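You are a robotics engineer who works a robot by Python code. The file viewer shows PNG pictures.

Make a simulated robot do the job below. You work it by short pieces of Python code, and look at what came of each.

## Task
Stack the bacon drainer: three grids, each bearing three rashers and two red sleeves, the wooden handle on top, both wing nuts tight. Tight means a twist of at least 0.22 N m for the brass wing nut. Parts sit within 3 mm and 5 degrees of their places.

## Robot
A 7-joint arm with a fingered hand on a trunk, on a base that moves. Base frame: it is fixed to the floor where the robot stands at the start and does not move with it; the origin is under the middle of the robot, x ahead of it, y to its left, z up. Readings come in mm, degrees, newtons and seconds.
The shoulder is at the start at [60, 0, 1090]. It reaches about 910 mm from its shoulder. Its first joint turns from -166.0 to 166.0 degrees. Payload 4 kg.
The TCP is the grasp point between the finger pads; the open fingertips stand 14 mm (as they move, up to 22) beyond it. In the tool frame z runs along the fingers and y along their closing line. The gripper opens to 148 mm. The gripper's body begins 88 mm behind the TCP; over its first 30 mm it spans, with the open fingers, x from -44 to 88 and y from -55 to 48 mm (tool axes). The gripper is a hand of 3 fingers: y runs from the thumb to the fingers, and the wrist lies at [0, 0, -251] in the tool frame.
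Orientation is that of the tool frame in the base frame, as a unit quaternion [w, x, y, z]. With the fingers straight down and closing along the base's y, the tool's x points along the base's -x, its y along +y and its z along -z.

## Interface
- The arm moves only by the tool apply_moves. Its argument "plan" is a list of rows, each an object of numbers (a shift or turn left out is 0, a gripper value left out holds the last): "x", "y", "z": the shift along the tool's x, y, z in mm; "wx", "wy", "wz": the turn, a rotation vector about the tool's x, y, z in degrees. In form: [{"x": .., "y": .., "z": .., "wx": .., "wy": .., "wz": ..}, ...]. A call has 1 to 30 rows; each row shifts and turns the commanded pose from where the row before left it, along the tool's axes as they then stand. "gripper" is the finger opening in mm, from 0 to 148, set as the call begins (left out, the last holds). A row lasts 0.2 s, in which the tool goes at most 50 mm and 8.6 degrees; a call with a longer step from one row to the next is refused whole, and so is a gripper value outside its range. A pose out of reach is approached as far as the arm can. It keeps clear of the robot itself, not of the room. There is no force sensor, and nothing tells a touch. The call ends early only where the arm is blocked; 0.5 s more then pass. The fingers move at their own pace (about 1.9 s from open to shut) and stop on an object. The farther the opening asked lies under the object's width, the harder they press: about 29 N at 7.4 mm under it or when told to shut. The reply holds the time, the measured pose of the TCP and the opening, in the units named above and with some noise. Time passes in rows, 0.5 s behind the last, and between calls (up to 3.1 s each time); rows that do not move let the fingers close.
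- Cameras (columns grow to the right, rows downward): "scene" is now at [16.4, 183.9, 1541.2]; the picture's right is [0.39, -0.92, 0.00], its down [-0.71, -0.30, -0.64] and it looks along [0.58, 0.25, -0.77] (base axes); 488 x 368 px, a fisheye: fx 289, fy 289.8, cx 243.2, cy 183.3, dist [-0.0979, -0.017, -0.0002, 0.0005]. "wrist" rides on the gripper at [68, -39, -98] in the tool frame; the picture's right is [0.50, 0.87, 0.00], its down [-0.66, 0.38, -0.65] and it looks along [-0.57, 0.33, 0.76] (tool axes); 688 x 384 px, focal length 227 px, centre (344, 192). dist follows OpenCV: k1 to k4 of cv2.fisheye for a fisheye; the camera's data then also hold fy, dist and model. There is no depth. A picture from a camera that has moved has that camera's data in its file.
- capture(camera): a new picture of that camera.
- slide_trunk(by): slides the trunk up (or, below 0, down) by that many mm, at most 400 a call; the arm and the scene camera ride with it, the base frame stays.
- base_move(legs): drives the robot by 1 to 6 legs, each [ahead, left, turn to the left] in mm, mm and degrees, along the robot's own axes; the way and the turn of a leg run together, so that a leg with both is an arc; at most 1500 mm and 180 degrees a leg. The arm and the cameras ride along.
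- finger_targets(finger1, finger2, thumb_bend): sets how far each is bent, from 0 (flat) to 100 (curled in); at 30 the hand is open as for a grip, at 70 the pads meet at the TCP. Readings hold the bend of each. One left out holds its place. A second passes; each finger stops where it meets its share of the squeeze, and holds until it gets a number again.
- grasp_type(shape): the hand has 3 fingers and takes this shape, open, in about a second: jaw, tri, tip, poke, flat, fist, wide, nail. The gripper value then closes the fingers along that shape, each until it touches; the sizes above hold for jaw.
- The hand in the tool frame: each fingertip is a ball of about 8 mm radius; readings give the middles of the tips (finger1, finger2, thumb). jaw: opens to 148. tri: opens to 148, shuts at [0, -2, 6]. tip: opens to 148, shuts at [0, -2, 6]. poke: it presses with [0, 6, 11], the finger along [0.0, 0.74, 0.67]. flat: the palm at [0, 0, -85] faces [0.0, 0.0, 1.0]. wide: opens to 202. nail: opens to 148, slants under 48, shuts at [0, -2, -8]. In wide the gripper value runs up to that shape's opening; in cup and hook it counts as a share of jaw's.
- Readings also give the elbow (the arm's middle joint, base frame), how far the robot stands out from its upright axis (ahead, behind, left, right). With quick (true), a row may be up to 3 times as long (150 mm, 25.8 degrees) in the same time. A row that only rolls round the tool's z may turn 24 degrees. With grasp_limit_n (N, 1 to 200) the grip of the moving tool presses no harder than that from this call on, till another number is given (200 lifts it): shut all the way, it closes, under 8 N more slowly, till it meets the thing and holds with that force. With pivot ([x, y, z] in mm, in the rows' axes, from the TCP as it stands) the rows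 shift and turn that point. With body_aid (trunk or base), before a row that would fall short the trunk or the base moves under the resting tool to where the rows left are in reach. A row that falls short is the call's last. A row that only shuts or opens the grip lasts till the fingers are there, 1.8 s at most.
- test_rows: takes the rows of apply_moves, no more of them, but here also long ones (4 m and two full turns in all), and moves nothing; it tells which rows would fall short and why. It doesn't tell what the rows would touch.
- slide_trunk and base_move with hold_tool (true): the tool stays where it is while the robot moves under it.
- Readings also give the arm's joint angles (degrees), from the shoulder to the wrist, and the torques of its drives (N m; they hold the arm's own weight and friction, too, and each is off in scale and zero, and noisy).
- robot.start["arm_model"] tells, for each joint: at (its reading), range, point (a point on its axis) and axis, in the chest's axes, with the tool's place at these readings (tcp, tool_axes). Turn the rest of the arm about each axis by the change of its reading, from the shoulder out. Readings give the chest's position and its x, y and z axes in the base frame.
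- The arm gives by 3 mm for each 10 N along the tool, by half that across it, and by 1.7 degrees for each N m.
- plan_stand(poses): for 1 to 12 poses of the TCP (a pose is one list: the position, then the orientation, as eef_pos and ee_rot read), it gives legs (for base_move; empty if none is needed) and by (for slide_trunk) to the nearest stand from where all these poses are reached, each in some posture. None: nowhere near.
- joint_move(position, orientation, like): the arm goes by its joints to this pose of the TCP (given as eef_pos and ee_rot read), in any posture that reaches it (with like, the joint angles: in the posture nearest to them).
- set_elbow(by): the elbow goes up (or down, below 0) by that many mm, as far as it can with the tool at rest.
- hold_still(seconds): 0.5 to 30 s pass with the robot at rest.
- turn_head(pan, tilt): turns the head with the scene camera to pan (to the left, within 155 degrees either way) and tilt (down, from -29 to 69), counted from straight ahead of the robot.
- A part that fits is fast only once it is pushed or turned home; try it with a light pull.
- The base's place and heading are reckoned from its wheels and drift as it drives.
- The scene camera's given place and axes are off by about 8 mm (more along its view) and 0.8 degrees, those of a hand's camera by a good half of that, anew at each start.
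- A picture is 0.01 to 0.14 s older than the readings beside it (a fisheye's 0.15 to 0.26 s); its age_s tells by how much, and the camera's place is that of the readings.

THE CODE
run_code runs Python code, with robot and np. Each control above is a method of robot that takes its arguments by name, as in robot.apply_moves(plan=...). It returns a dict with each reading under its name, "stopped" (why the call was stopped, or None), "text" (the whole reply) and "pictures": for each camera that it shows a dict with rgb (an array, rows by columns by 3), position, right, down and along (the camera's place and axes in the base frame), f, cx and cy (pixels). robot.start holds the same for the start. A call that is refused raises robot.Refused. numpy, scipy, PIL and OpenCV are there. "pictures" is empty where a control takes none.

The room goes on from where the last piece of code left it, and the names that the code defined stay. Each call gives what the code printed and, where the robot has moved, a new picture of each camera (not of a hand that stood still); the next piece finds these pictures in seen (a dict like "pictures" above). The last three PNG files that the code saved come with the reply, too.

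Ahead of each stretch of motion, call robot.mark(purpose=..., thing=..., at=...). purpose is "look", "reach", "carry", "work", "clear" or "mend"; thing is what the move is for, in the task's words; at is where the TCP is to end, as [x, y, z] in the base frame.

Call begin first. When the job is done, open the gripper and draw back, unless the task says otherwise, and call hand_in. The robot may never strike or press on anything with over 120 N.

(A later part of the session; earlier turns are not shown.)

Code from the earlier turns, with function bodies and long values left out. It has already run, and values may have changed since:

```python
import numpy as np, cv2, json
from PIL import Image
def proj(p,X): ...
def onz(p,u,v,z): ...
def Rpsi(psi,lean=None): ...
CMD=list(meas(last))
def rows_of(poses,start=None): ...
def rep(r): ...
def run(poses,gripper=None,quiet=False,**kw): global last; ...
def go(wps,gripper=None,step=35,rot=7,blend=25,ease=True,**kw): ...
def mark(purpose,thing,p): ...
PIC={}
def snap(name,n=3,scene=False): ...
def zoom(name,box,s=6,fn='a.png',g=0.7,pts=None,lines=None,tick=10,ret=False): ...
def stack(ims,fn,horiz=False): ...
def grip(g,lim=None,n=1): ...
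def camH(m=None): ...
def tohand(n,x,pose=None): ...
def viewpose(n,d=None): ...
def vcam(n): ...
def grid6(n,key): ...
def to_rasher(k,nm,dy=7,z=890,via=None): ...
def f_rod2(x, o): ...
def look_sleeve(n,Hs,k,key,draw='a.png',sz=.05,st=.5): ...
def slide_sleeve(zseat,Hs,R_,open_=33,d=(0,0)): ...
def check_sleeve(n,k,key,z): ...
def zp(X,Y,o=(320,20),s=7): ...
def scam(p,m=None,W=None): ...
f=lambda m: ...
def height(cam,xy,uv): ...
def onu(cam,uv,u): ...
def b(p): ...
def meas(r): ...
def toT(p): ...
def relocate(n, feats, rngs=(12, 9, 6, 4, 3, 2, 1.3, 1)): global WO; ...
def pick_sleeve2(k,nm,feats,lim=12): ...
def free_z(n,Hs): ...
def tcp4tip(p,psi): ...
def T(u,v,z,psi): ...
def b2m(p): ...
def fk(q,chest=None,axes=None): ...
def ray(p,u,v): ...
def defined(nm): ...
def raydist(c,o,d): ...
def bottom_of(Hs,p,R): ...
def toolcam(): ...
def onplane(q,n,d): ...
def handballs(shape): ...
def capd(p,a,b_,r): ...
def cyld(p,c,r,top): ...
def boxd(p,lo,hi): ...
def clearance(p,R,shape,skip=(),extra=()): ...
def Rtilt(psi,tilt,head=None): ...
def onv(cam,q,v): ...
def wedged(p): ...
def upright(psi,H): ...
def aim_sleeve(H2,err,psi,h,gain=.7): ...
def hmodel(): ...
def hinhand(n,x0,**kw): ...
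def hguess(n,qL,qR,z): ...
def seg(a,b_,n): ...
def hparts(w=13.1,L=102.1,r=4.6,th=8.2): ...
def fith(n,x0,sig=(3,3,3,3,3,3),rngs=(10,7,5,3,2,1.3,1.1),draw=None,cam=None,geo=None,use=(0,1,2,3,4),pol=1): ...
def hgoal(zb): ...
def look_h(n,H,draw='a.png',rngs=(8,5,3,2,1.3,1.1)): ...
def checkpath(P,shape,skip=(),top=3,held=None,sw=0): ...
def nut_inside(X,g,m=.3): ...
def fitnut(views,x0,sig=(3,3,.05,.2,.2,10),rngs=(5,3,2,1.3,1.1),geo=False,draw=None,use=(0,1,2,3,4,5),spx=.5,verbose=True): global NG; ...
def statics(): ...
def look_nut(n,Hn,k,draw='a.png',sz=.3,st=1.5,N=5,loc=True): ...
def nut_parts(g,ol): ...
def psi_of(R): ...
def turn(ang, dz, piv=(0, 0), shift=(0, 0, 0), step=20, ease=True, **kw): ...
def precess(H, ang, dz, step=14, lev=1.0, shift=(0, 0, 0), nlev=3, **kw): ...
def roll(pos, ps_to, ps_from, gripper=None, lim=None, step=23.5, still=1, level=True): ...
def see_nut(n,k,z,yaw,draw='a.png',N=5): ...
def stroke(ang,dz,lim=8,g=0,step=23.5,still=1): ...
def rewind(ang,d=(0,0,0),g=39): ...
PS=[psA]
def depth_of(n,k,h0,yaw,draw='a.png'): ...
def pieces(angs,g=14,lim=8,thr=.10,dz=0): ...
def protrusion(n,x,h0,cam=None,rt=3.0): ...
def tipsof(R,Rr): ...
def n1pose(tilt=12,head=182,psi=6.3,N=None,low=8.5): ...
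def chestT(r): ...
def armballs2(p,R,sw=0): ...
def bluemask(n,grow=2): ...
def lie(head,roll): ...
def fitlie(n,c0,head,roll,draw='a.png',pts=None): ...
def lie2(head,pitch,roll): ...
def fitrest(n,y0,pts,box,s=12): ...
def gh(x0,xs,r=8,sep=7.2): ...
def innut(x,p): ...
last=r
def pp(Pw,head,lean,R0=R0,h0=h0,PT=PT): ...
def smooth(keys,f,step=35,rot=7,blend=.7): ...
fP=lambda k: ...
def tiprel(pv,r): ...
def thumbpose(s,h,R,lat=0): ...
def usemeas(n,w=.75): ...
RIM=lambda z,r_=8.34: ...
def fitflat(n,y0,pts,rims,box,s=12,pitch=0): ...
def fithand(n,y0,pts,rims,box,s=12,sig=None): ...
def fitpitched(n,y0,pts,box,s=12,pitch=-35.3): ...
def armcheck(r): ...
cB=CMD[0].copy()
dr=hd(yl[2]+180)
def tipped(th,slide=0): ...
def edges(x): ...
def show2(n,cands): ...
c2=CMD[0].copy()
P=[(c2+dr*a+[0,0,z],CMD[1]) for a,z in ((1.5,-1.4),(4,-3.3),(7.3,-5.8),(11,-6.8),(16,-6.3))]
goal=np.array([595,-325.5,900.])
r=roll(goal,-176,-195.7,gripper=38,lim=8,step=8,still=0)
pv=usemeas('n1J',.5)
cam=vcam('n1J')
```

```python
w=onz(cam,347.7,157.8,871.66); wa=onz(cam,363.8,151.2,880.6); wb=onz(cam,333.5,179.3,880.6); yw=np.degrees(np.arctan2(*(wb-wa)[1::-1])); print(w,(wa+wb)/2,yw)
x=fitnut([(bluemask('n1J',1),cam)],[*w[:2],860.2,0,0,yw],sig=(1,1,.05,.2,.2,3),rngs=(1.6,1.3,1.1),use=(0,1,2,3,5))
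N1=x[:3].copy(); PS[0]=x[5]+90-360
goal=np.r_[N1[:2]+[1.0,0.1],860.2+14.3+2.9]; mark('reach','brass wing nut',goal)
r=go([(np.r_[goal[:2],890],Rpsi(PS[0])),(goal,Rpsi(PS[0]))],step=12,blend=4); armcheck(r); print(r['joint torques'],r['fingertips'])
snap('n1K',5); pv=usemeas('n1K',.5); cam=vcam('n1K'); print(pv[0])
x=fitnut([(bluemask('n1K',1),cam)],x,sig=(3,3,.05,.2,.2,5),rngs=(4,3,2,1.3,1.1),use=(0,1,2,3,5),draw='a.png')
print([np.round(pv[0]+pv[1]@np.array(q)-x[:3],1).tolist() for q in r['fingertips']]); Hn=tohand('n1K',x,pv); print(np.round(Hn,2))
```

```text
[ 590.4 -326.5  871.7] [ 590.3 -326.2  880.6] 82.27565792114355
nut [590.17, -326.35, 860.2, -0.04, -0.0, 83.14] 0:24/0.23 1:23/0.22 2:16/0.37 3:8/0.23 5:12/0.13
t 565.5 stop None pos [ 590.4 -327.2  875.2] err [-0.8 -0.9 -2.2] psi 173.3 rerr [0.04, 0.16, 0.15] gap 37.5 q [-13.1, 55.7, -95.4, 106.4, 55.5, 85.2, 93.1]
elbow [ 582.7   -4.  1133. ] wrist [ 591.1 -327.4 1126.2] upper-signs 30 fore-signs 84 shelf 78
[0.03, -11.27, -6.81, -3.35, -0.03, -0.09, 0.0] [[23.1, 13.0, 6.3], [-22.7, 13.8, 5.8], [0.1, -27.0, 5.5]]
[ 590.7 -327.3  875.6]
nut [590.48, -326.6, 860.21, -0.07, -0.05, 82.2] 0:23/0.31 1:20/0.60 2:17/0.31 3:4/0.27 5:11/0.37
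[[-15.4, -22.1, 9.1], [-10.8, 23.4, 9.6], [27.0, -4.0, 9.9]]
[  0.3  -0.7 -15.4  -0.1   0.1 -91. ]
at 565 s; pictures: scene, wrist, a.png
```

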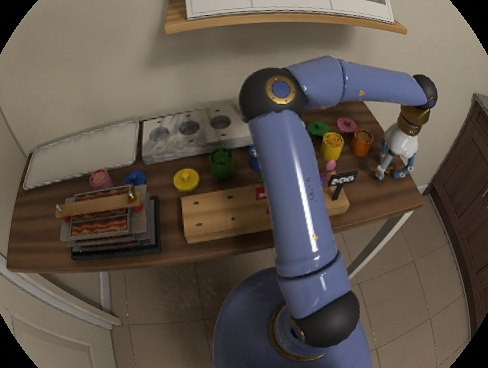

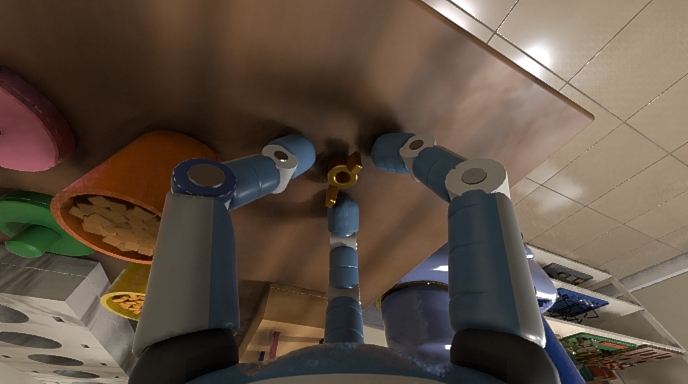

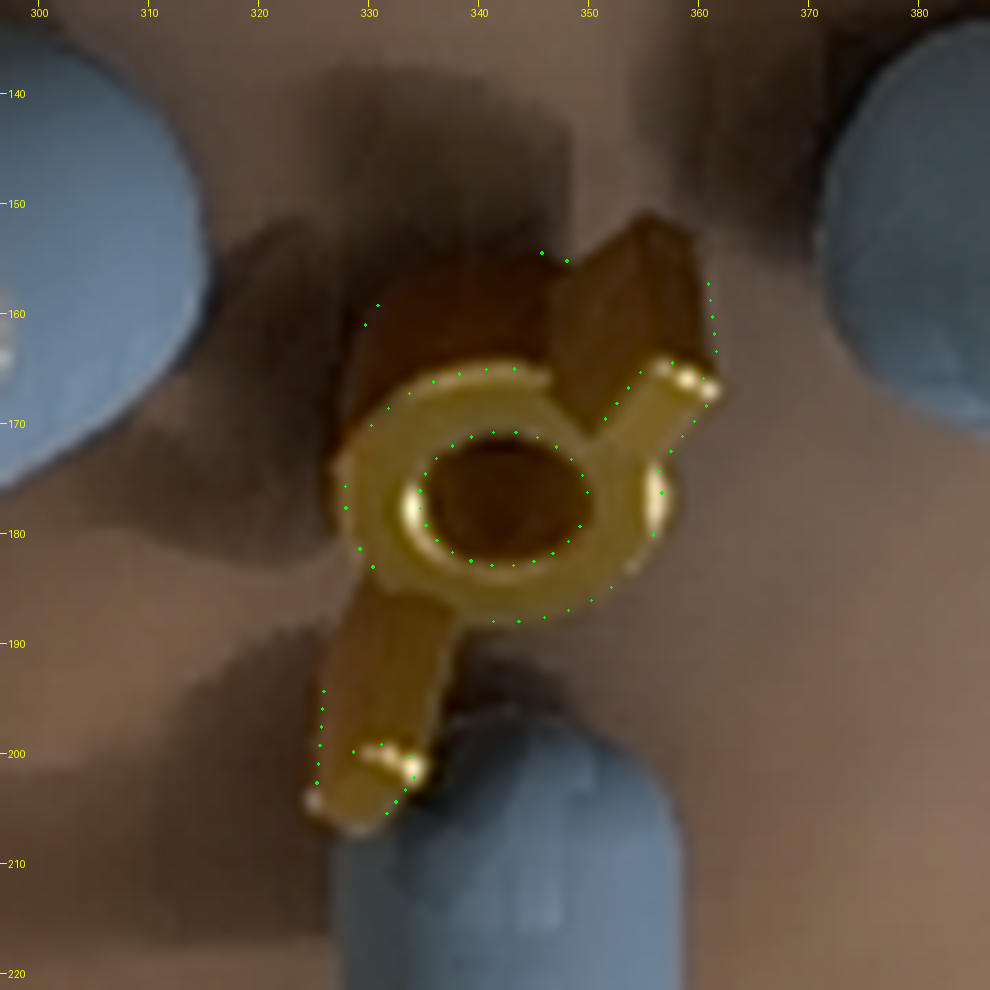

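```python
c=CMD[0]+[0,0.5,-1.0]; mark('reach','brass wing nut',c)
r=run([(c,CMD[1])]); r=grip(0,8,5); snap('n1L',5); pv=usemeas('n1L',.5); print(pv[0]); zh=860.2-pv[0][2]
H0=fitnut([(bluemask('n1L',1),camH())],[-1,0,zh,0,0,-91],sig=(3,3,.03,2,2,5),rngs=(4,3,2,1.3,1.1),use=(0,1,2,3,5),draw='b.png')
mark('carry','brass wing nut',CMD[0]+[-4,0,22])
r=go([(CMD[0]+[-4,0,22],None)],step=14); print(r['fingertips']); snap('n1M',5)
Hn=fitnut([(bluemask('n1M',1),camH())],H0,sig=(3,3,.03,3,3,5),rngs=(3,2,1.3,1.1),use=(0,1,2,3,5),draw='a.png')
```

```text
t 565.9 stop None pos [ 590.5 -326.7  875.1] err [-0.7 -0.9 -1.3] psi 173.3 rerr [-0.16, 0.04, 0.15] gap 37.7 q [-13.3, 55.7, -95.5, 106.6, 55.6, 85.0, 93.1]
t 567.4 stop None pos [ 590.9 -325.8  874.7] err [-0.3 -0.1 -1.7] psi 173.3 rerr [0.1, 0.06, 0.15] gap 13.7 q [-13.3, 55.6, -95.5, 106.6, 55.5, 85.1, 93.1]
tips [[14.0, 8.9, 5.8], [-10.9, 7.0, 5.4], [-0.4, -15.8, 6.2]] [65.0, 67.0, 66.0]
[ 590.9 -326.   875.1]
nut [-0.8, 1.91, -14.91, -0.68, 0.14, -94.59] 0:24/0.21 1:14/0.39 2:13/0.23 3:3/0.11 5:6/0.24
t 568.5 stop None pos [ 585.1 -327.6  895.7] err [-2.1 -1.8 -2.7] psi 173.3 rerr [0.04, 0.16, 0.15] gap 11.8 q [-13.6, 54.0, -97.4, 105.3, 53.4, 86.9, 93.6]
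[[7.2, 2.0, 3.2], [-5.8, 4.2, 3.0], [0.4, -8.5, 3.2]]
nut [-0.13, 2.19, -14.91, -0.87, 0.21, -94.14] 5:1/0.01
at 569 s; pictures: scene, wrist, b.png, a.png
```

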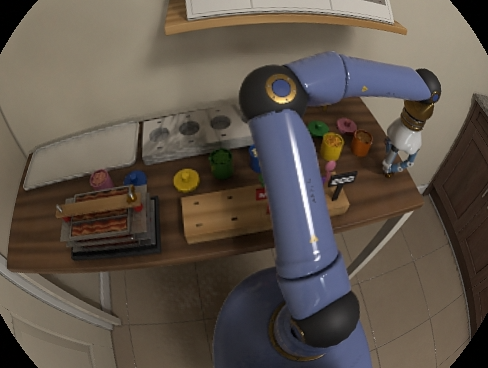

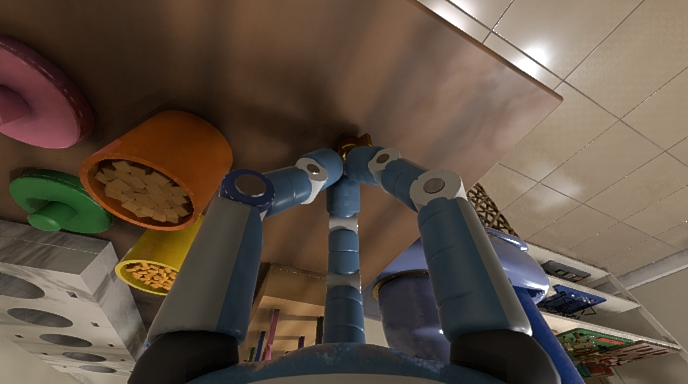

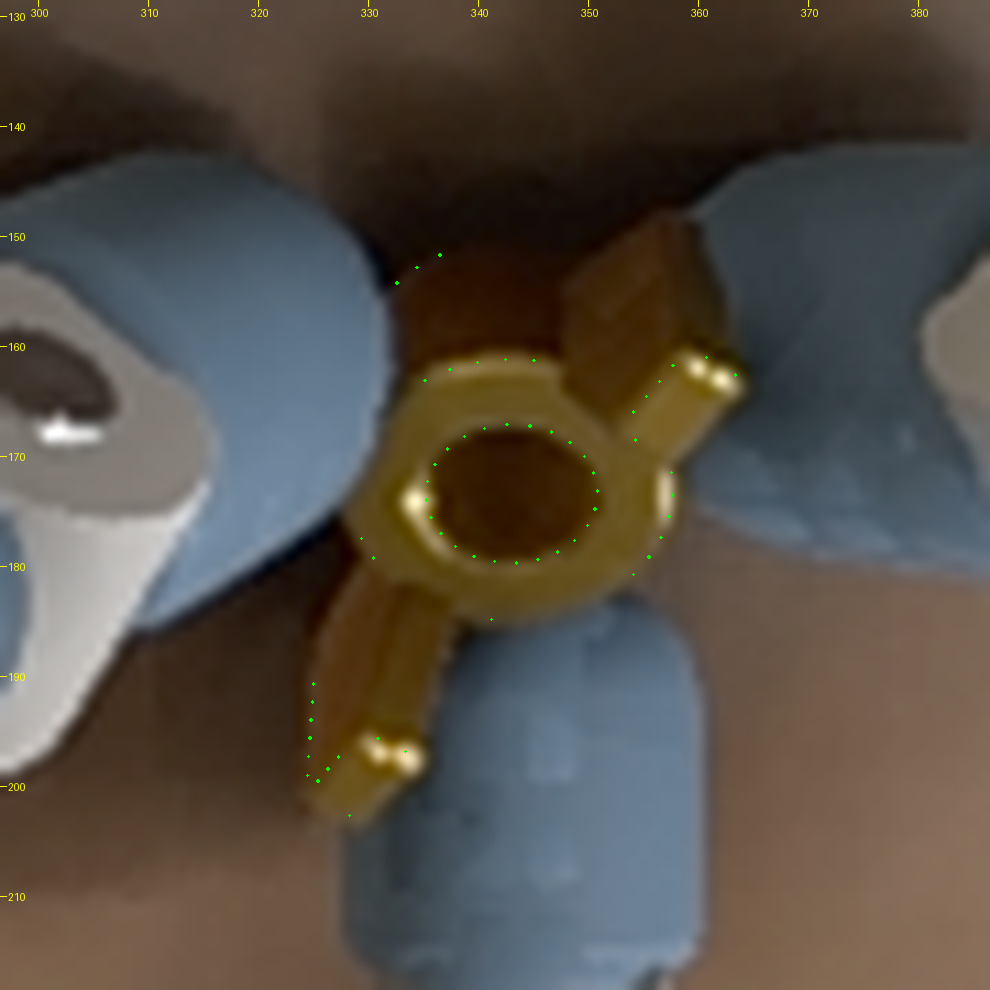

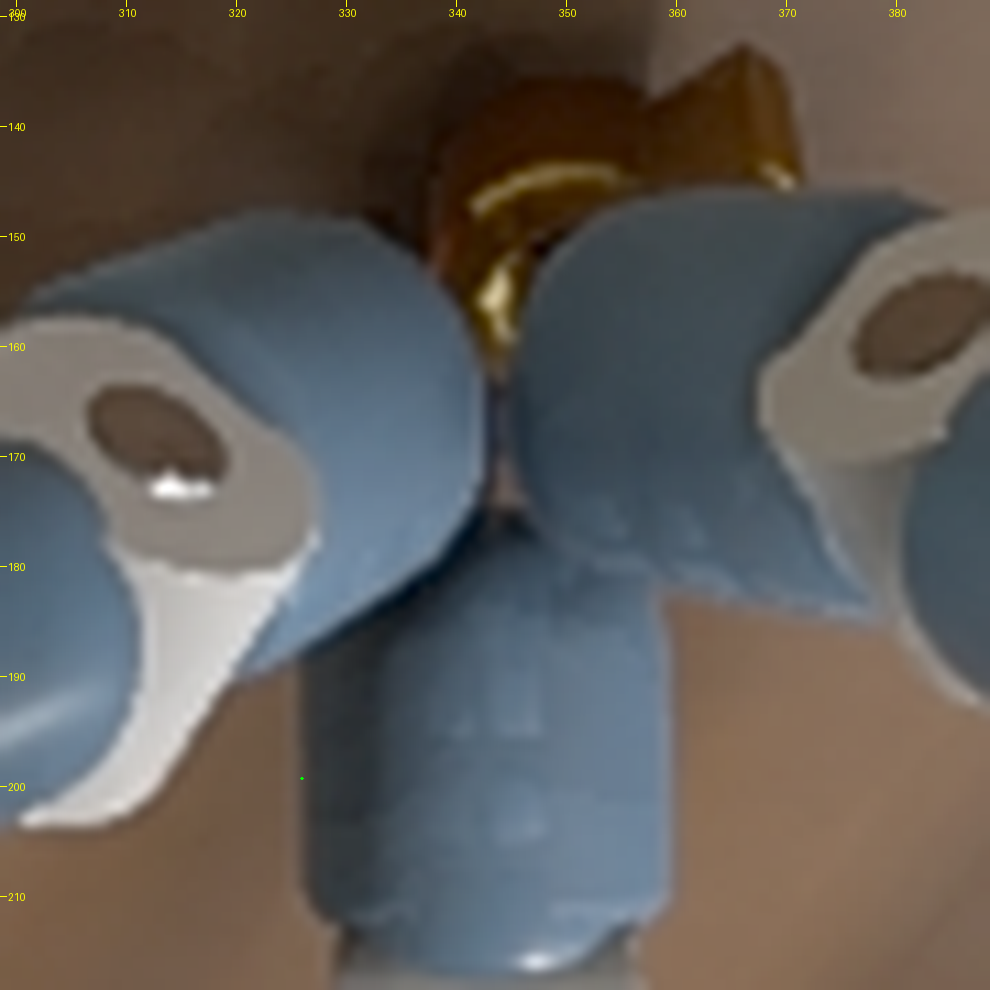

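```python
mark('mend','brass wing nut',CMD[0]+[0,0,-19])
r=grip(38,8,1); snap('n1N',5); pv=usemeas('n1N',.5); cam=vcam('n1N'); print(pv[0])
w=onz(cam,350.5,155,871.66); print(w)
x=fitnut([(bluemask('n1N',1),cam)],[*w[:2],860.2,0,0,80],sig=(3,3,.05,.2,.2,8),rngs=(4,3,2,1.3,1.1),use=(0,1,2,3,5),draw='a.png')
```

```text
t 570.1 stop None pos [ 585.1 -327.6  895.5] err [-2.1 -1.8 -2.9] psi 173.3 rerr [0.04, 0.16, 0.15] gap 38.0 q [-13.6, 54.0, -97.3, 105.3, 53.4, 86.8, 93.6]
tips [[23.9, 14.1, 5.8], [-24.4, 14.1, 6.6], [-0.5, -26.1, 6.0]] [60.0, 59.0, 60.0]
[ 585.8 -327.4  895.9]
[ 581.5 -330.9  871.7]
nut [580.69, -330.33, 860.2, -0.02, 0.02, 74.68] 0:22/0.30 1:20/0.26 2:19/0.12 3:8/0.15 5:12/0.03
at 570 s; pictures: scene, wrist, a.png
```

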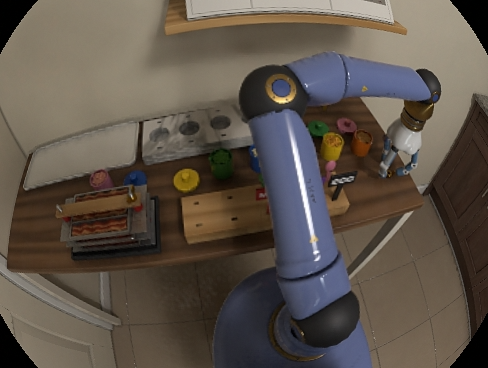

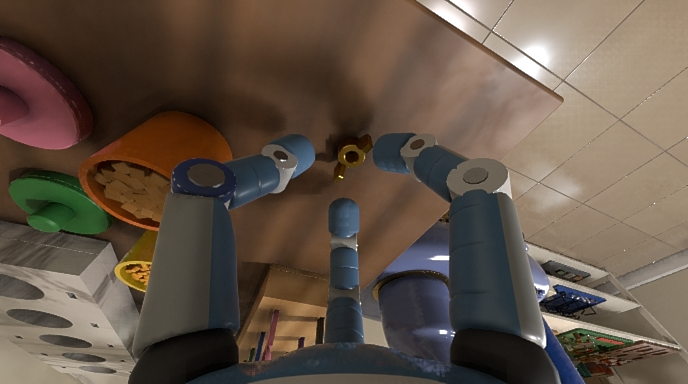

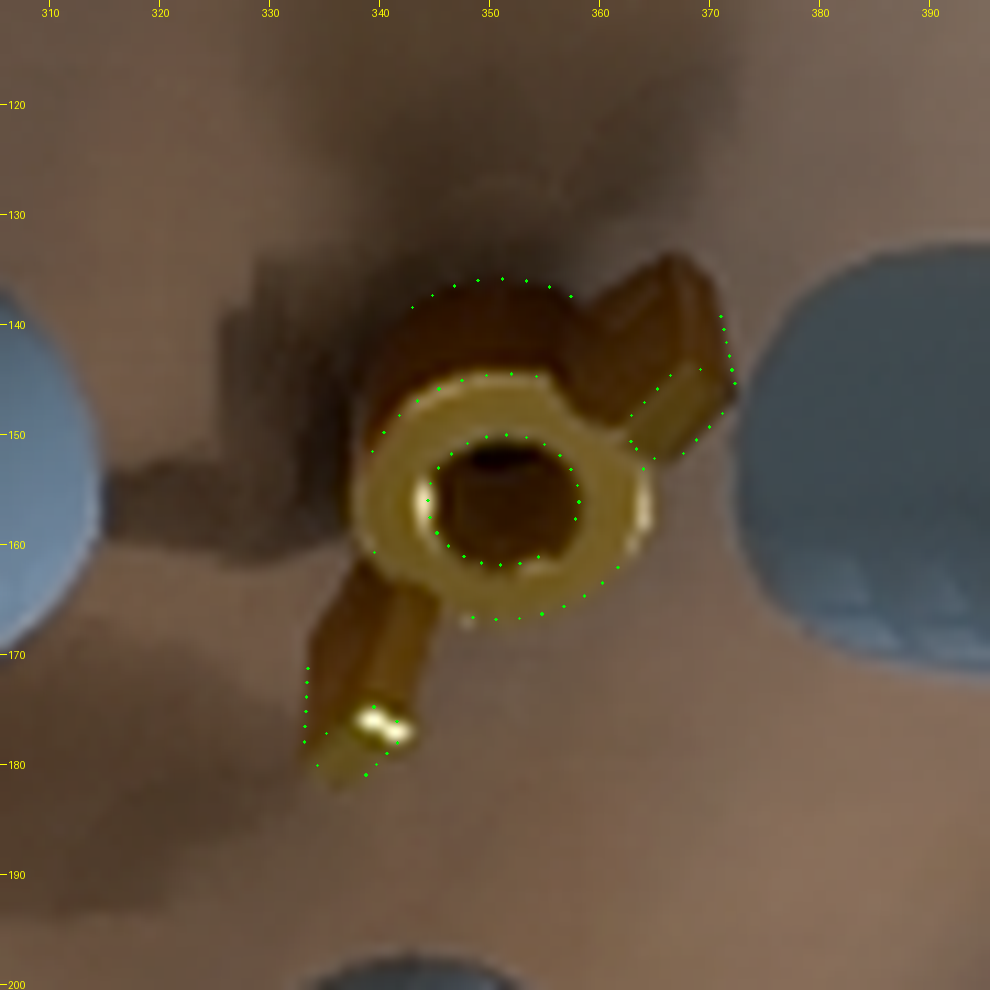

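```python
for k in ['n2b','n2c','n2d','n2e','n2f','n2g','n2h','n1K','n1L']:
    p=PIC[k]; print(k,np.round(p['tcp'],1),np.round(viewpose(k)[0],1),'cmd z %.1f'%p['cmd'][0][2],np.round(p['tips'],1).tolist(),'R',np.round(np.linalg.norm(p['tips'][:,:2],axis=1),1))
W=Image.new('RGB',(1440,960))
for i,k in enumerate(['n2b','n2c','n2d','n1K','n1L','n2e']): W.paste(zoom(k,(303,132,383,212),6,g=.55,ret=True),((i%3)*480,(i//3)*480))
W.save('a.png')
```

```text
n2b [ 736.5 -351.8  874.6] [ 737.8 -351.6  874.7] cmd z 874.9 [[22.5, 12.4, 5.8], [-22.8, 12.6, 5.6], [0.2, -27.1, 5.7]] R [25.7 26.  27.1]
n2c [ 736.5 -351.5  874.8] [ 737.8 -351.4  874.8] cmd z 874.9 [[13.0, 8.1, 6.2], [-12.1, 8.1, 5.1], [-0.3, -14.8, 5.5]] R [15.3 14.6 14.8]
n2d [ 575.8  251.7 1005.9] [ 576.2  251.8 1006. ] cmd z 1007.8 [[12.7, 7.0, 5.8], [-9.6, 4.9, 5.2], [-0.3, -14.8, 5.5]] R [14.5 10.8 14.8]
n2e [ 574.4  251.1 1005.3] [ 576.2  251.2 1004.5] cmd z 1005.3 [[14.1, 6.5, 6.0], [-8.9, 5.1, 5.2], [-0.3, -14.8, 5.5]] R [15.5 10.3 14.8]
n2f [ 576.2  250.9 1003.8] [ 576.2  250.7 1003.5] cmd z 1003.3 [[14.1, 6.5, 6.0], [-8.9, 5.1, 5.2], [-0.3, -14.8, 5.5]] R [15.5 10.3 14.8]
n2g [ 574.6  251.1 1004.5] [ 576.   251.2 1003.7] cmd z 1004.3 [[14.1, 6.5, 6.0], [-8.9, 5.1, 5.2], [-0.3, -14.8, 5.5]] R [15.5 10.3 14.8]
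n2h [ 577.6  251.1 1003.5] [ 577.6  250.8 1002.8] cmd z 1003.9 [[12.9, 8.6, 5.5], [-9.8, 6.9, 5.4], [0.5, -14.1, 6.2]] R [15.5 12.  14.1]
n1K [ 590.4 -327.2  875.2] [ 590.7 -327.3  875.6] cmd z 877.4 [[23.1, 13.0, 6.3], [-22.7, 13.8, 5.8], [0.1, -27.0, 5.5]] R [26.5 26.6 27. ]
n1L [ 590.9 -325.8  874.7] [ 590.9 -326.   875.1] cmd z 876.4 [[14.0, 8.9, 5.8], [-10.9, 7.0, 5.4], [-0.4, -15.8, 6.2]] R [16.6 13.  15.8]
at 570 s; pictures: a.png
```

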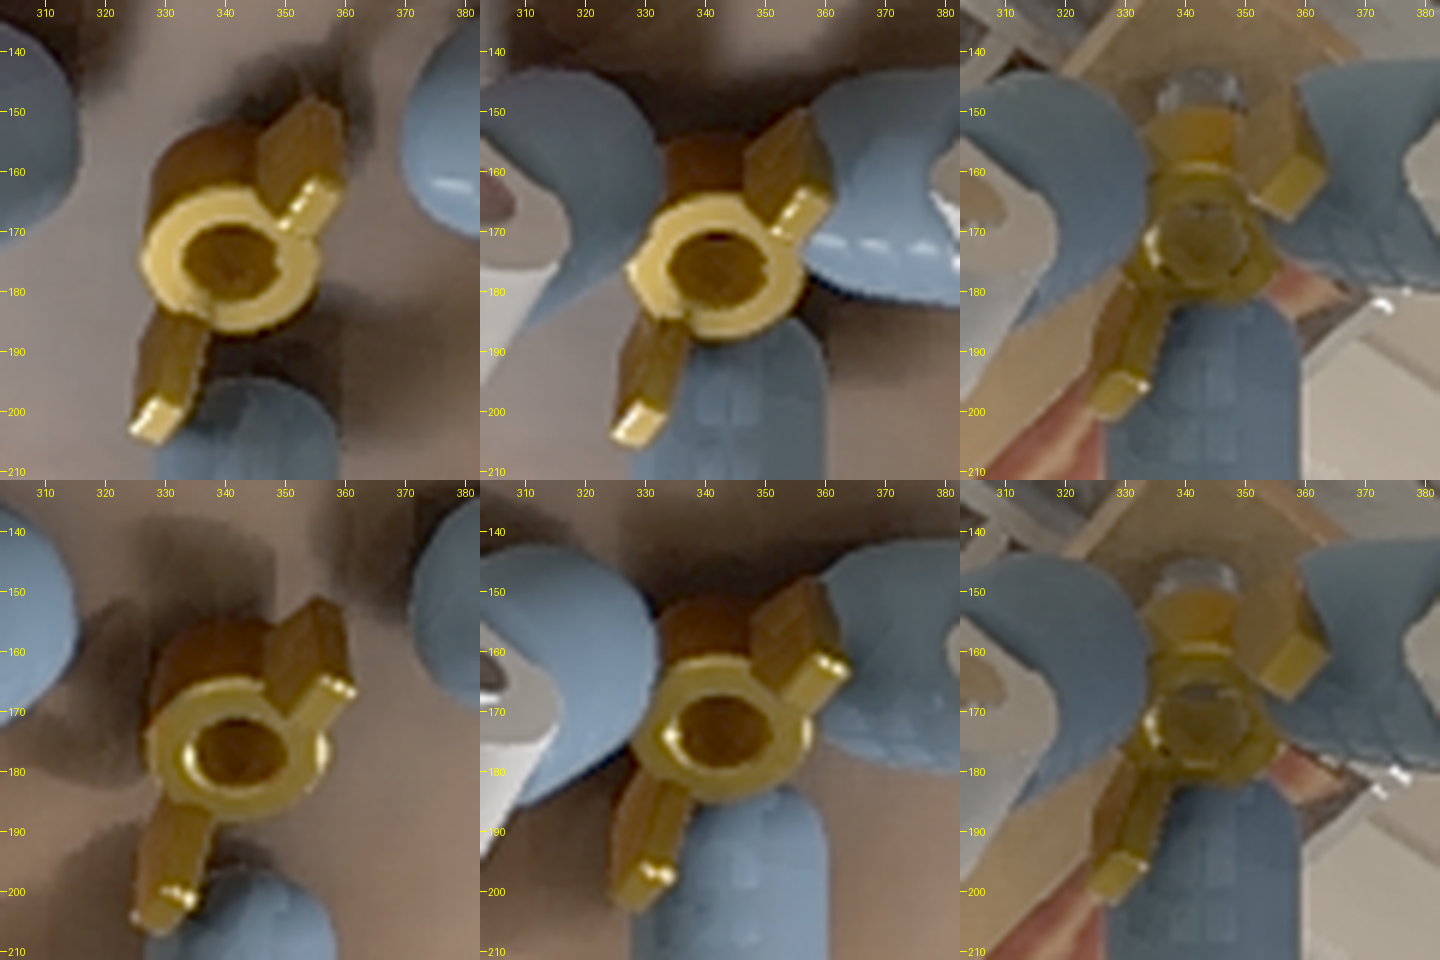

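```python
N1=x[:3].copy(); PS[0]=x[5]+90-360+1
goal=np.r_[N1[:2]+[1.0,0.7],877.4]; mark('mend','brass wing nut',goal)
r=go([(np.r_[goal[:2],890],Rpsi(PS[0])),(goal,Rpsi(PS[0]))],step=12,blend=4); armcheck(r); print(r['joint torques'],r['fingertips'])
snap('n1O',3); pv=usemeas('n1O',.5); cam=vcam('n1O'); print(pv[0])
x=fitnut([(bluemask('n1O',1),cam)],x,sig=(3,3,.05,.2,.2,5),rngs=(4,3,2,1.3,1.1),use=(0,1,2,3,5)); Hn=tohand('n1O',x,pv); print(np.round(Hn,2))
```

```text
t 571.3 stop None pos [ 580. -332.  875.] err [-1.6 -2.3 -2.4] psi 165.7 rerr [-0.05, 0.1, 0.02] gap 38.4 q [-12.4, 56.6, -96.8, 107.4, 56.2, 85.9, 98.3]
elbow [ 583.1   -3.4 1129.9] wrist [ 580.5 -331.7 1126. ] upper-signs 28 fore-signs 81 shelf 83
[0.16, -10.63, -6.33, -2.88, 0.0, -0.07, -0.01] [[23.9, 14.1, 5.8], [-24.4, 14.1, 6.6], [-0.5, -26.1, 6.0]]
[ 580.6 -331.8  875.3]
nut [581.23, -330.63, 860.2, -0.03, -0.0, 74.86] 0:22/0.25 1:19/0.23 2:13/0.48 3:5/0.35 5:11/0.22
[ -0.4  -1.3 -15.1  -0.1  -0.  -90.8]
at 571 s; pictures: scene, wrist
```

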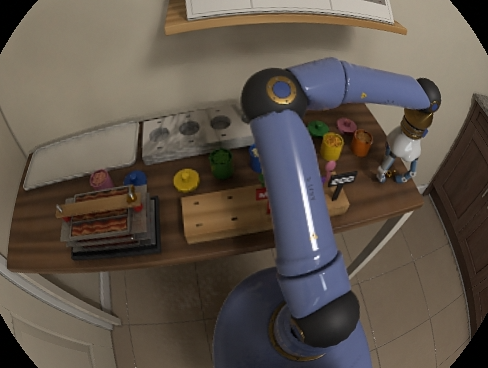

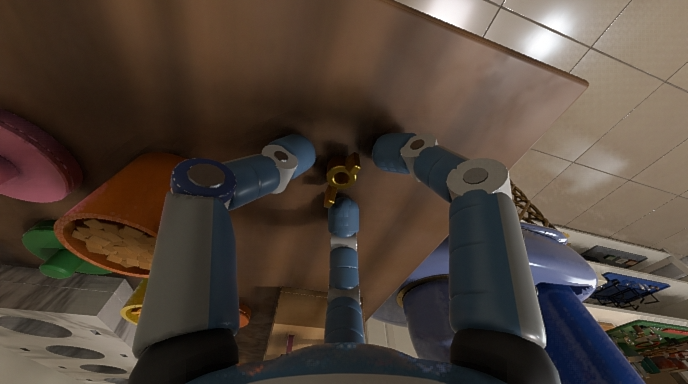

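```python
r=grip(0,5,5); snap('n1P',5); pv=usemeas('n1P',.5); zh=860.2-pv[0][2]; print(np.round(np.linalg.norm(np.array(r['fingertips'])[:,:2],axis=1),1))
H0=fitnut([(bluemask('n1P',1),camH())],[-.6,0,zh,0,0,-91],sig=(3,3,.03,2,2,5),rngs=(4,3,2,1.3,1.1),use=(0,1,2,3,5))
mark('carry','brass wing nut',CMD[0]+[0,0,4.5])
r=run([(CMD[0]+[0,0,2],CMD[1]),(CMD[0]+[0,0,4.5],CMD[1])]); print(r['fingertips'],np.round(np.linalg.norm(np.array(r['fingertips'])[:,:2],axis=1),1)); snap('n1Q',5)
Hn=fitnut([(bluemask('n1Q',1),camH())],H0,sig=(3,3,.03,3,3,5),rngs=(3,2,1.3,1.1),use=(0,1,2,3,5))
stack([zoom(k,(303,132,383,212),9,g=.55,ret=True) for k in ('n1P','n1Q')],'a.png',True)
```

```text
t 572.8 stop None pos [ 580.6 -330.2  876.4] err [-1.1 -0.6 -1. ] psi 165.7 rerr [0.1, 0.05, 0.02] gap 13.4 q [-12.4, 56.5, -96.8, 107.4, 56.1, 86.1, 98.4]
tips [[13.4, 7.4, 5.7], [-12.0, 6.4, 6.8], [0.0, -17.3, 7.2]] [65.0, 66.0, 66.0]
[15.3 13.6 17.3]
nut [-0.74, -0.6, -16.11, -1.05, 0.07, -90.66] 0:24/0.17 1:9/0.69 2:17/0.13 3:2/0.22 5:6/0.27
t 573.6 stop None pos [ 579.7 -330.2  879.1] err [-2.  -0.5 -2.8] psi 165.7 rerr [0.05, 0.15, 0.02] gap 11.1 q [-12.4, 56.3, -97.1, 106.9, 55.7, 86.4, 98.6]
[[12.1, 8.3, 6.0], [-12.4, 6.7, 5.8], [0.5, -14.8, 6.5]] [14.7 14.1 14.8]
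nut [0.44, -0.91, -16.11, 0.58, -1.07, -91.25] 0:23/0.17 1:5/0.57 2:15/0.18 3:3/0.25 5:6/0.25
at 574 s; pictures: scene, wrist, a.png
```

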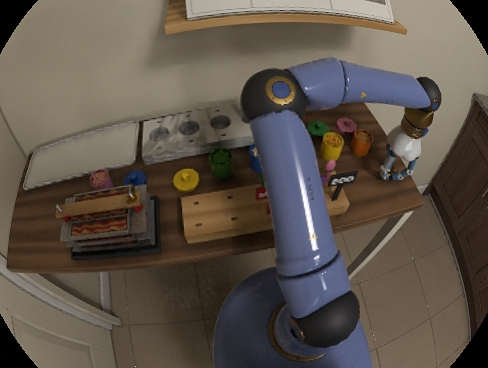

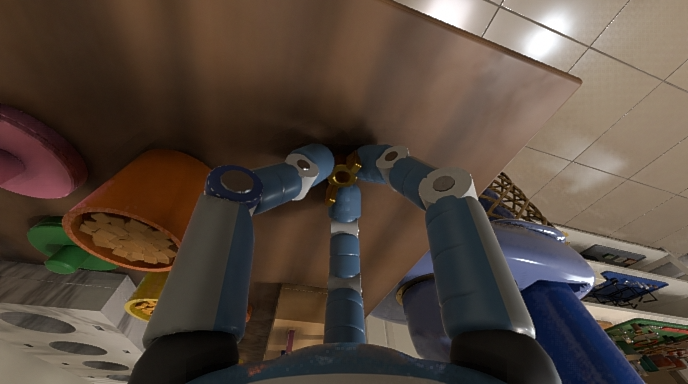

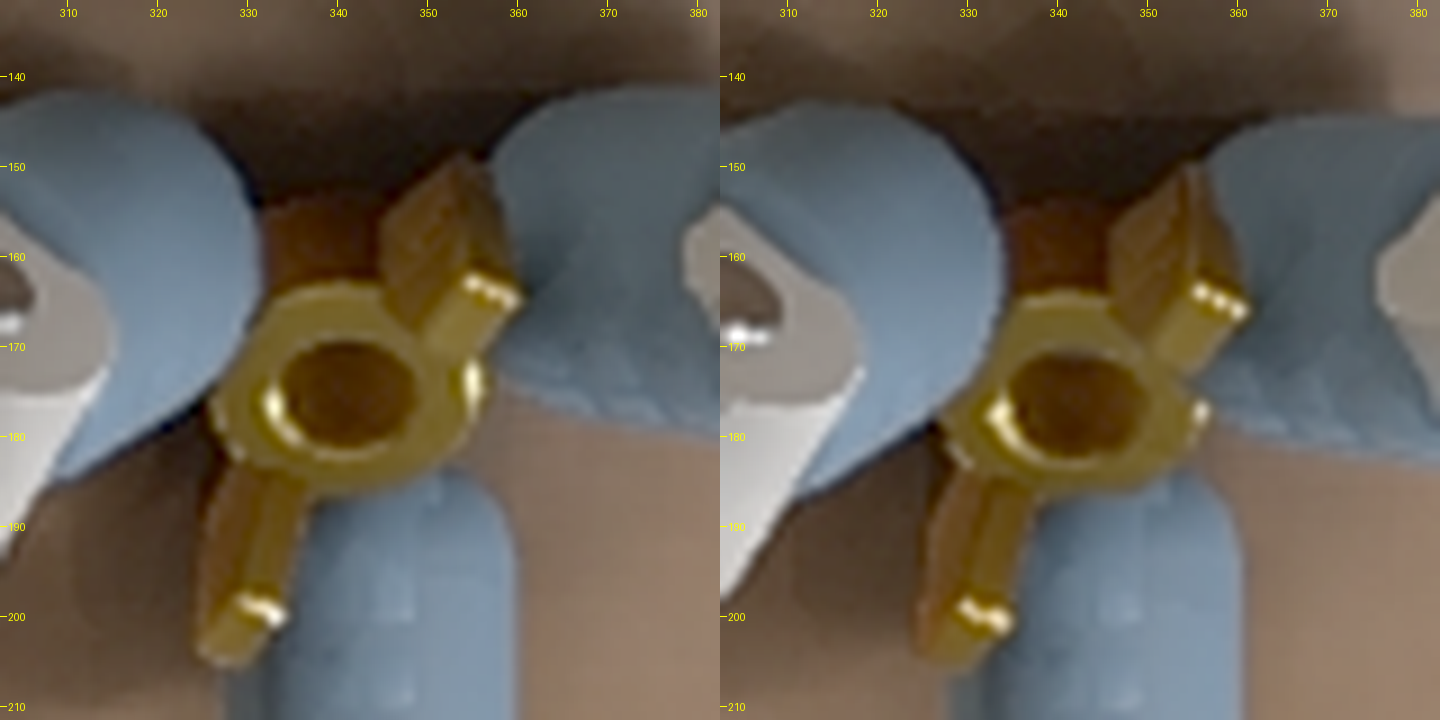

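```python
r=robot.hold_still(seconds=3); last=r; rep(r); print(r['fingertips'],np.round(np.linalg.norm(np.array(r['fingertips'])[:,:2],axis=1),1)); snap('n1R',5)
Hn=fitnut([(bluemask('n1R',1),camH())],Hn,sig=(3,3,.03,3,3,5),rngs=(3,2,1.3,1.1),use=(0,1,2,3,5))
stack([zoom(k,(303,132,383,212),9,g=.55,ret=True) for k in ('n1Q','n1R')],'a.png',True)
```

```text
t 576.6 stop None pos [ 579.8 -330.2  879.1] err [-1.9 -0.6 -2.8] psi 165.7 rerr [0.05, 0.15, 0.02] gap 11.0 q [-12.4, 56.3, -97.1, 106.9, 55.7, 86.4, 98.6]
[[11.8, 7.0, 5.8], [-12.4, 6.7, 5.8], [0.2, -16.1, 6.8]] [13.7 14.1 16.1]
nut [-0.85, -1.03, -16.11, -1.32, 0.42, -89.67] 0:23/0.24 1:10/0.43 2:14/0.18 3:3/0.04 5:5/0.23
at 577 s; pictures: scene, wrist, a.png
```

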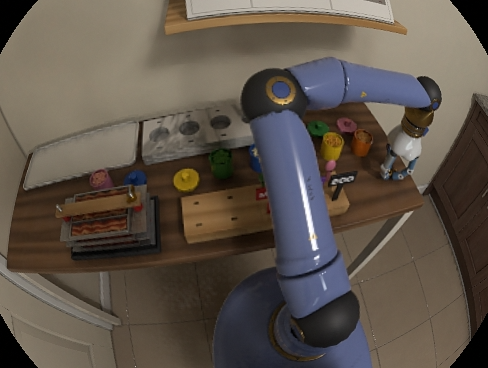

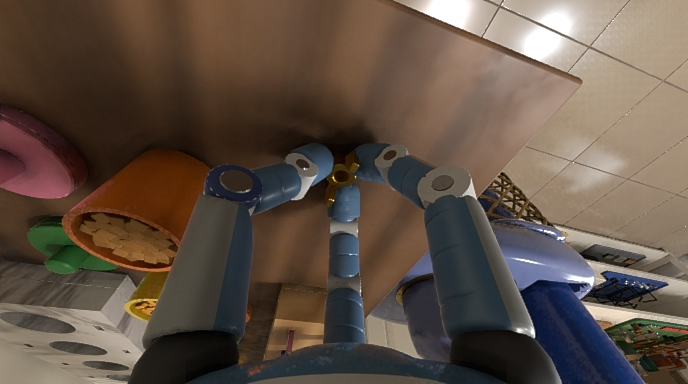

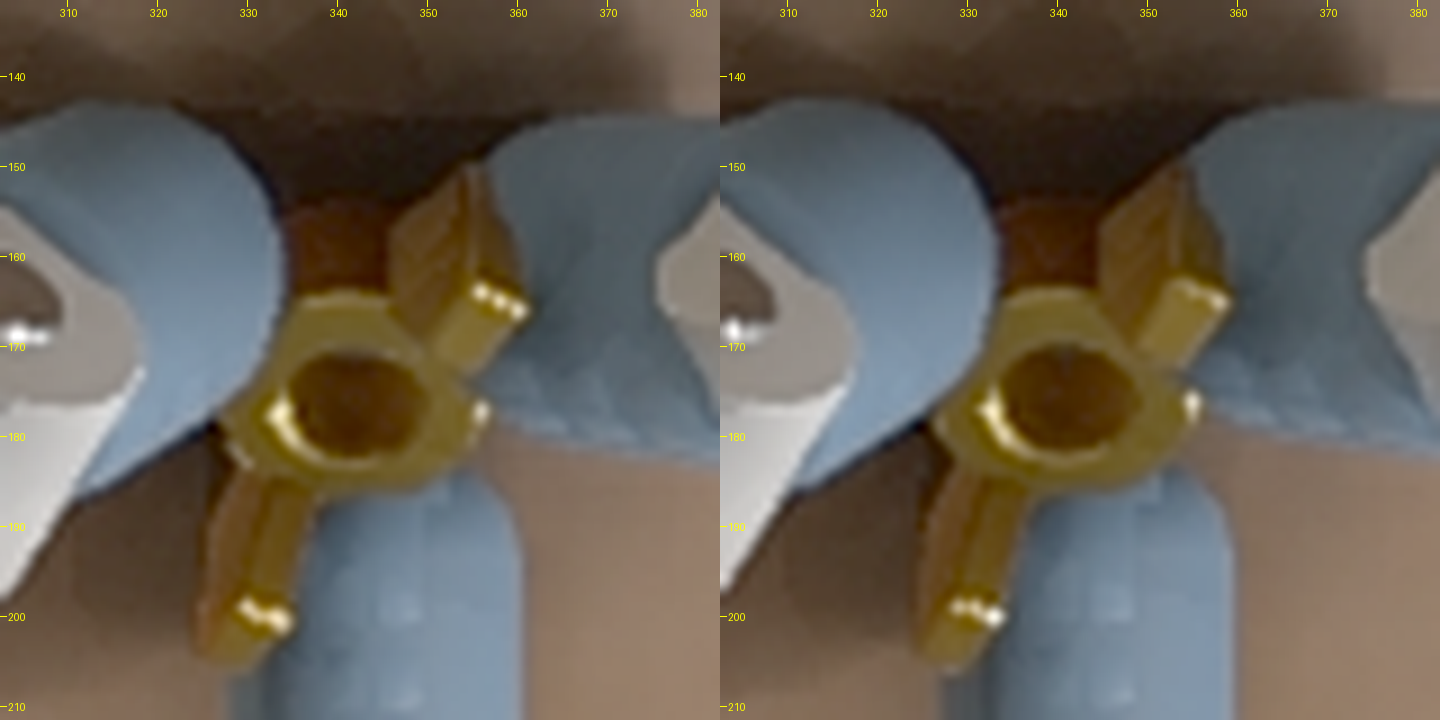

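```python
def wind(keys,step=40,rot=16,blend=.7):
    f=lambda k:(k[:3],Rpsi(k[3])); K=np.array([[*CMD[0],PS[0]]]+keys,float); c=[0.]
    for a,b_ in zip(K[:-1],K[1:]): c.append(c[-1]+max(np.linalg.norm(b_[:3]-a[:3])/step,abs(b_[3]-a[3])/rot,.6))
    c=np.array(c); n=int(np.ceil(c[-1]+1)); w=np.ones(n); w[0]=.55; w[-1]=.45; out=[]
    for t in np.cumsum(w)/w.sum()*c[-1]:
        h=max(0,min(blend,t*.6,(c[-1]-t)*.6)); ts=np.linspace(t-h,t+h,9); out.append(f(np.array([np.interp(ts,c,K[:,j]).mean() for j in range(4)])))
    return out
P=wind([[584,-328,908,PS[0]+35]],step=14,rot=16); mark('carry','brass wing nut',P[-1][0])
r=run(P,quick=True); PS[0]+=35; armcheck(r); print(r['fingertips']); snap('n1S',5)
Hn=fitnut([(bluemask('n1S',1),camH())],Hn,sig=(3,3,.03,3,3,5),rngs=(3,2,1.3,1.1),use=(0,1,2,3,5))
stack([zoom(k,(303,132,383,212),9,g=.55,ret=True) for k in ('n1R','n1S')],'a.png',True)
```

```text
t 577.8 stop None pos [ 582.2 -328.5  904.6] err [-1.8 -0.5 -3.4] psi -159.3 rerr [-0.08, 0.08, 0.03] gap 11.0 q [-14.1, 48.3, -94.6, 104.4, 48.4, 83.7, 69.5]
elbow [ 555.    -5.2 1167.1] wrist [ 582.5 -328.2 1155.6] upper-signs 57 fore-signs 111 shelf 73
[[11.8, 7.0, 5.8], [-12.4, 6.7, 5.8], [0.2, -16.1, 6.8]]
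nut [-0.52, -1.27, -16.11, -1.34, -0.1, -90.06] 0:22/0.24 1:11/0.44 2:15/0.12 3:6/0.02 5:6/0.23
at 578 s; pictures: scene, wrist, a.png
```

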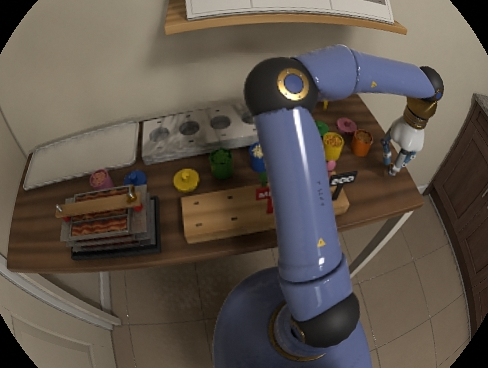

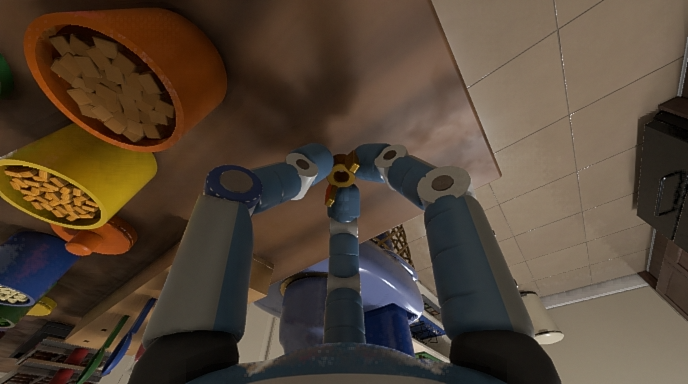

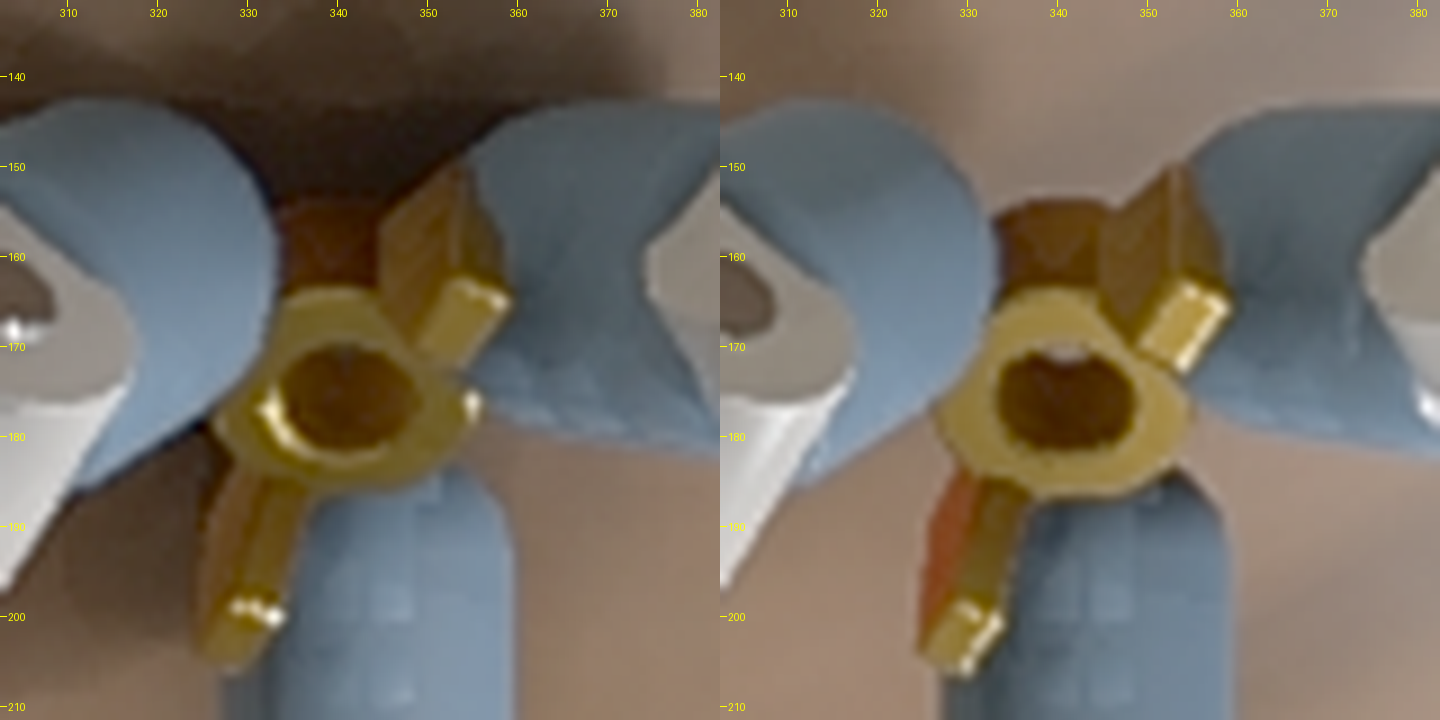

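```python
P=wind([[588,-310,985,PS[0]+62],[598,-240,1040,PS[0]+130]],step=28,rot=18); mark('carry','brass wing nut',[581,426,1012])
checkpath(P,'jaw17',('n2','n1','table'),2,sw=-45)
r=run(P,quick=True); PS[0]+=130; armcheck(r); print(r['fingertips']); snap('n1T',3)
Hn=fitnut([(bluemask('n1T',1),camH())],Hn,sig=(3,3,.03,3,3,5),rngs=(3,2,1.3,1.1),use=(0,1,2,3,5))
P=wind([[605,-100,1045,PS[0]+36],[600,250,1042,PS[0]+100],[584,410,1030,PS[0]+122],[582,426,1016,PS[0]+126]],step=42,rot=16)
print(PS[0]+126,robot.test_rows(plan=rows_of(P))['text'][:300])
```

```text
[ 585 -325  919] 468 [(40.4, 'ocup', 'th1'), (85.8, 'woodsigns', 'upper')]
[ 586 -321  939] 476 [(54.1, 'ocup', 'th0'), (88.9, 'shelf', 'body-251')]
[ 587 -316  959] 485 [(65.5, 'ocup', 'th0'), (87.3, 'shelf', 'body-251')]
[ 588 -310  979] 493 [(77.7, 'ocup', 'f10'), (86.1, 'shelf', 'body-251')]
[ 590 -298  995] 497 [(84.2, 'shelf', 'body-215'), (84.6, 'ocup', 'f10')]
[ 592 -281 1008] 498 [(81.9, 'shelf', 'body-215'), (82.5, 'woodsigns', 'th1')]
[ 595 -264 1021] 500 [(79.5, 'shelf', 'body-150'), (81.5, 'woodsigns', 'th1')]
[ 597 -248 1034] 502 [(72.8, 'shelf', 'body-125'), (81.9, 'woodsigns', 'th0')]
[ 598 -240 1040] 504 [(69.9, 'shelf', 'body-125'), (80.9, 'woodsigns', 'th0')]
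t 580.0 stop None pos [ 596.7 -240.2 1035.4] err [-1.3 -0.2 -4.6] psi -28.9 rerr [-0.04, -0.25, 0.42] gap 11.0 q [-50.8, 10.7, -96.9, 95.0, 10.8, 86.2, -18.1]
elbow [ 368.5   -7.9 1269.7] wrist [ 595.6 -240.1 1286.4] upper-signs 156 fore-signs 229 shelf 51
[[12.2, 6.5, 6.3], [-12.4, 6.7, 5.8], [0.2, -16.1, 6.8]]
nut [-1.14, -1.15, -16.11, -1.78, -0.05, -87.45] 0:19/0.21 1:12/0.34 2:11/0.06 3:6/0.26 5:2/0.11
96.68288162082968 every row is in reach
fingertips at the last pose, as now bent (base frame): [[350.0, 622.0, 1008.0], [370.0, 635.0, 1008.0], [371.0, 609.0, 1007.0]]
at 580 s; pictures: scene, wrist
```

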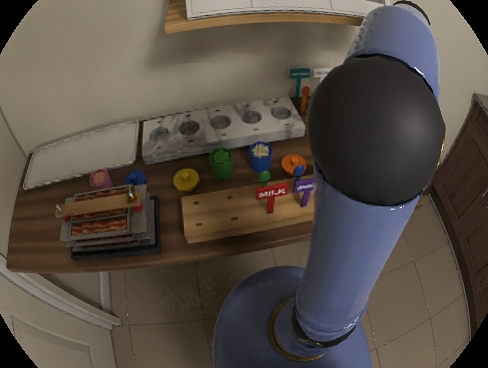

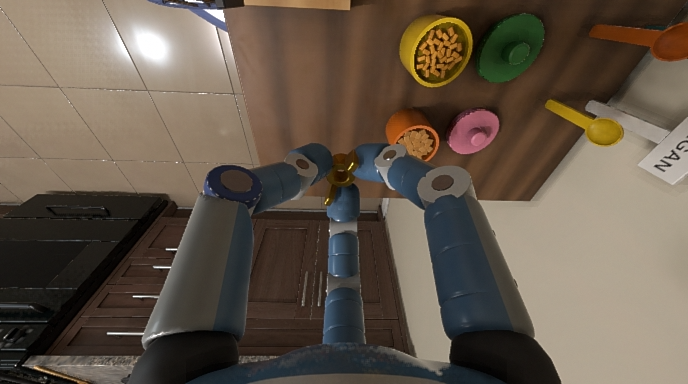

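```python
Hn=fitnut([(bluemask('n1T',1),camH())],Hn,sig=(3,3,1.5,5,5,5),rngs=(4,3,2,1.3,1.1),use=(0,1,2,3,5))
stack([zoom(k,(303,132,383,212),9,g=.55,ret=True) for k in ('n1S','n1T')],'a.png',True)
```

```text
nut [-0.98, -1.36, -16.56, -1.53, 0.39, -87.2] 0:18/0.23 1:12/0.43 2:12/0.06 3:6/0.26 5:3/0.38
at 580 s; pictures: a.png
```

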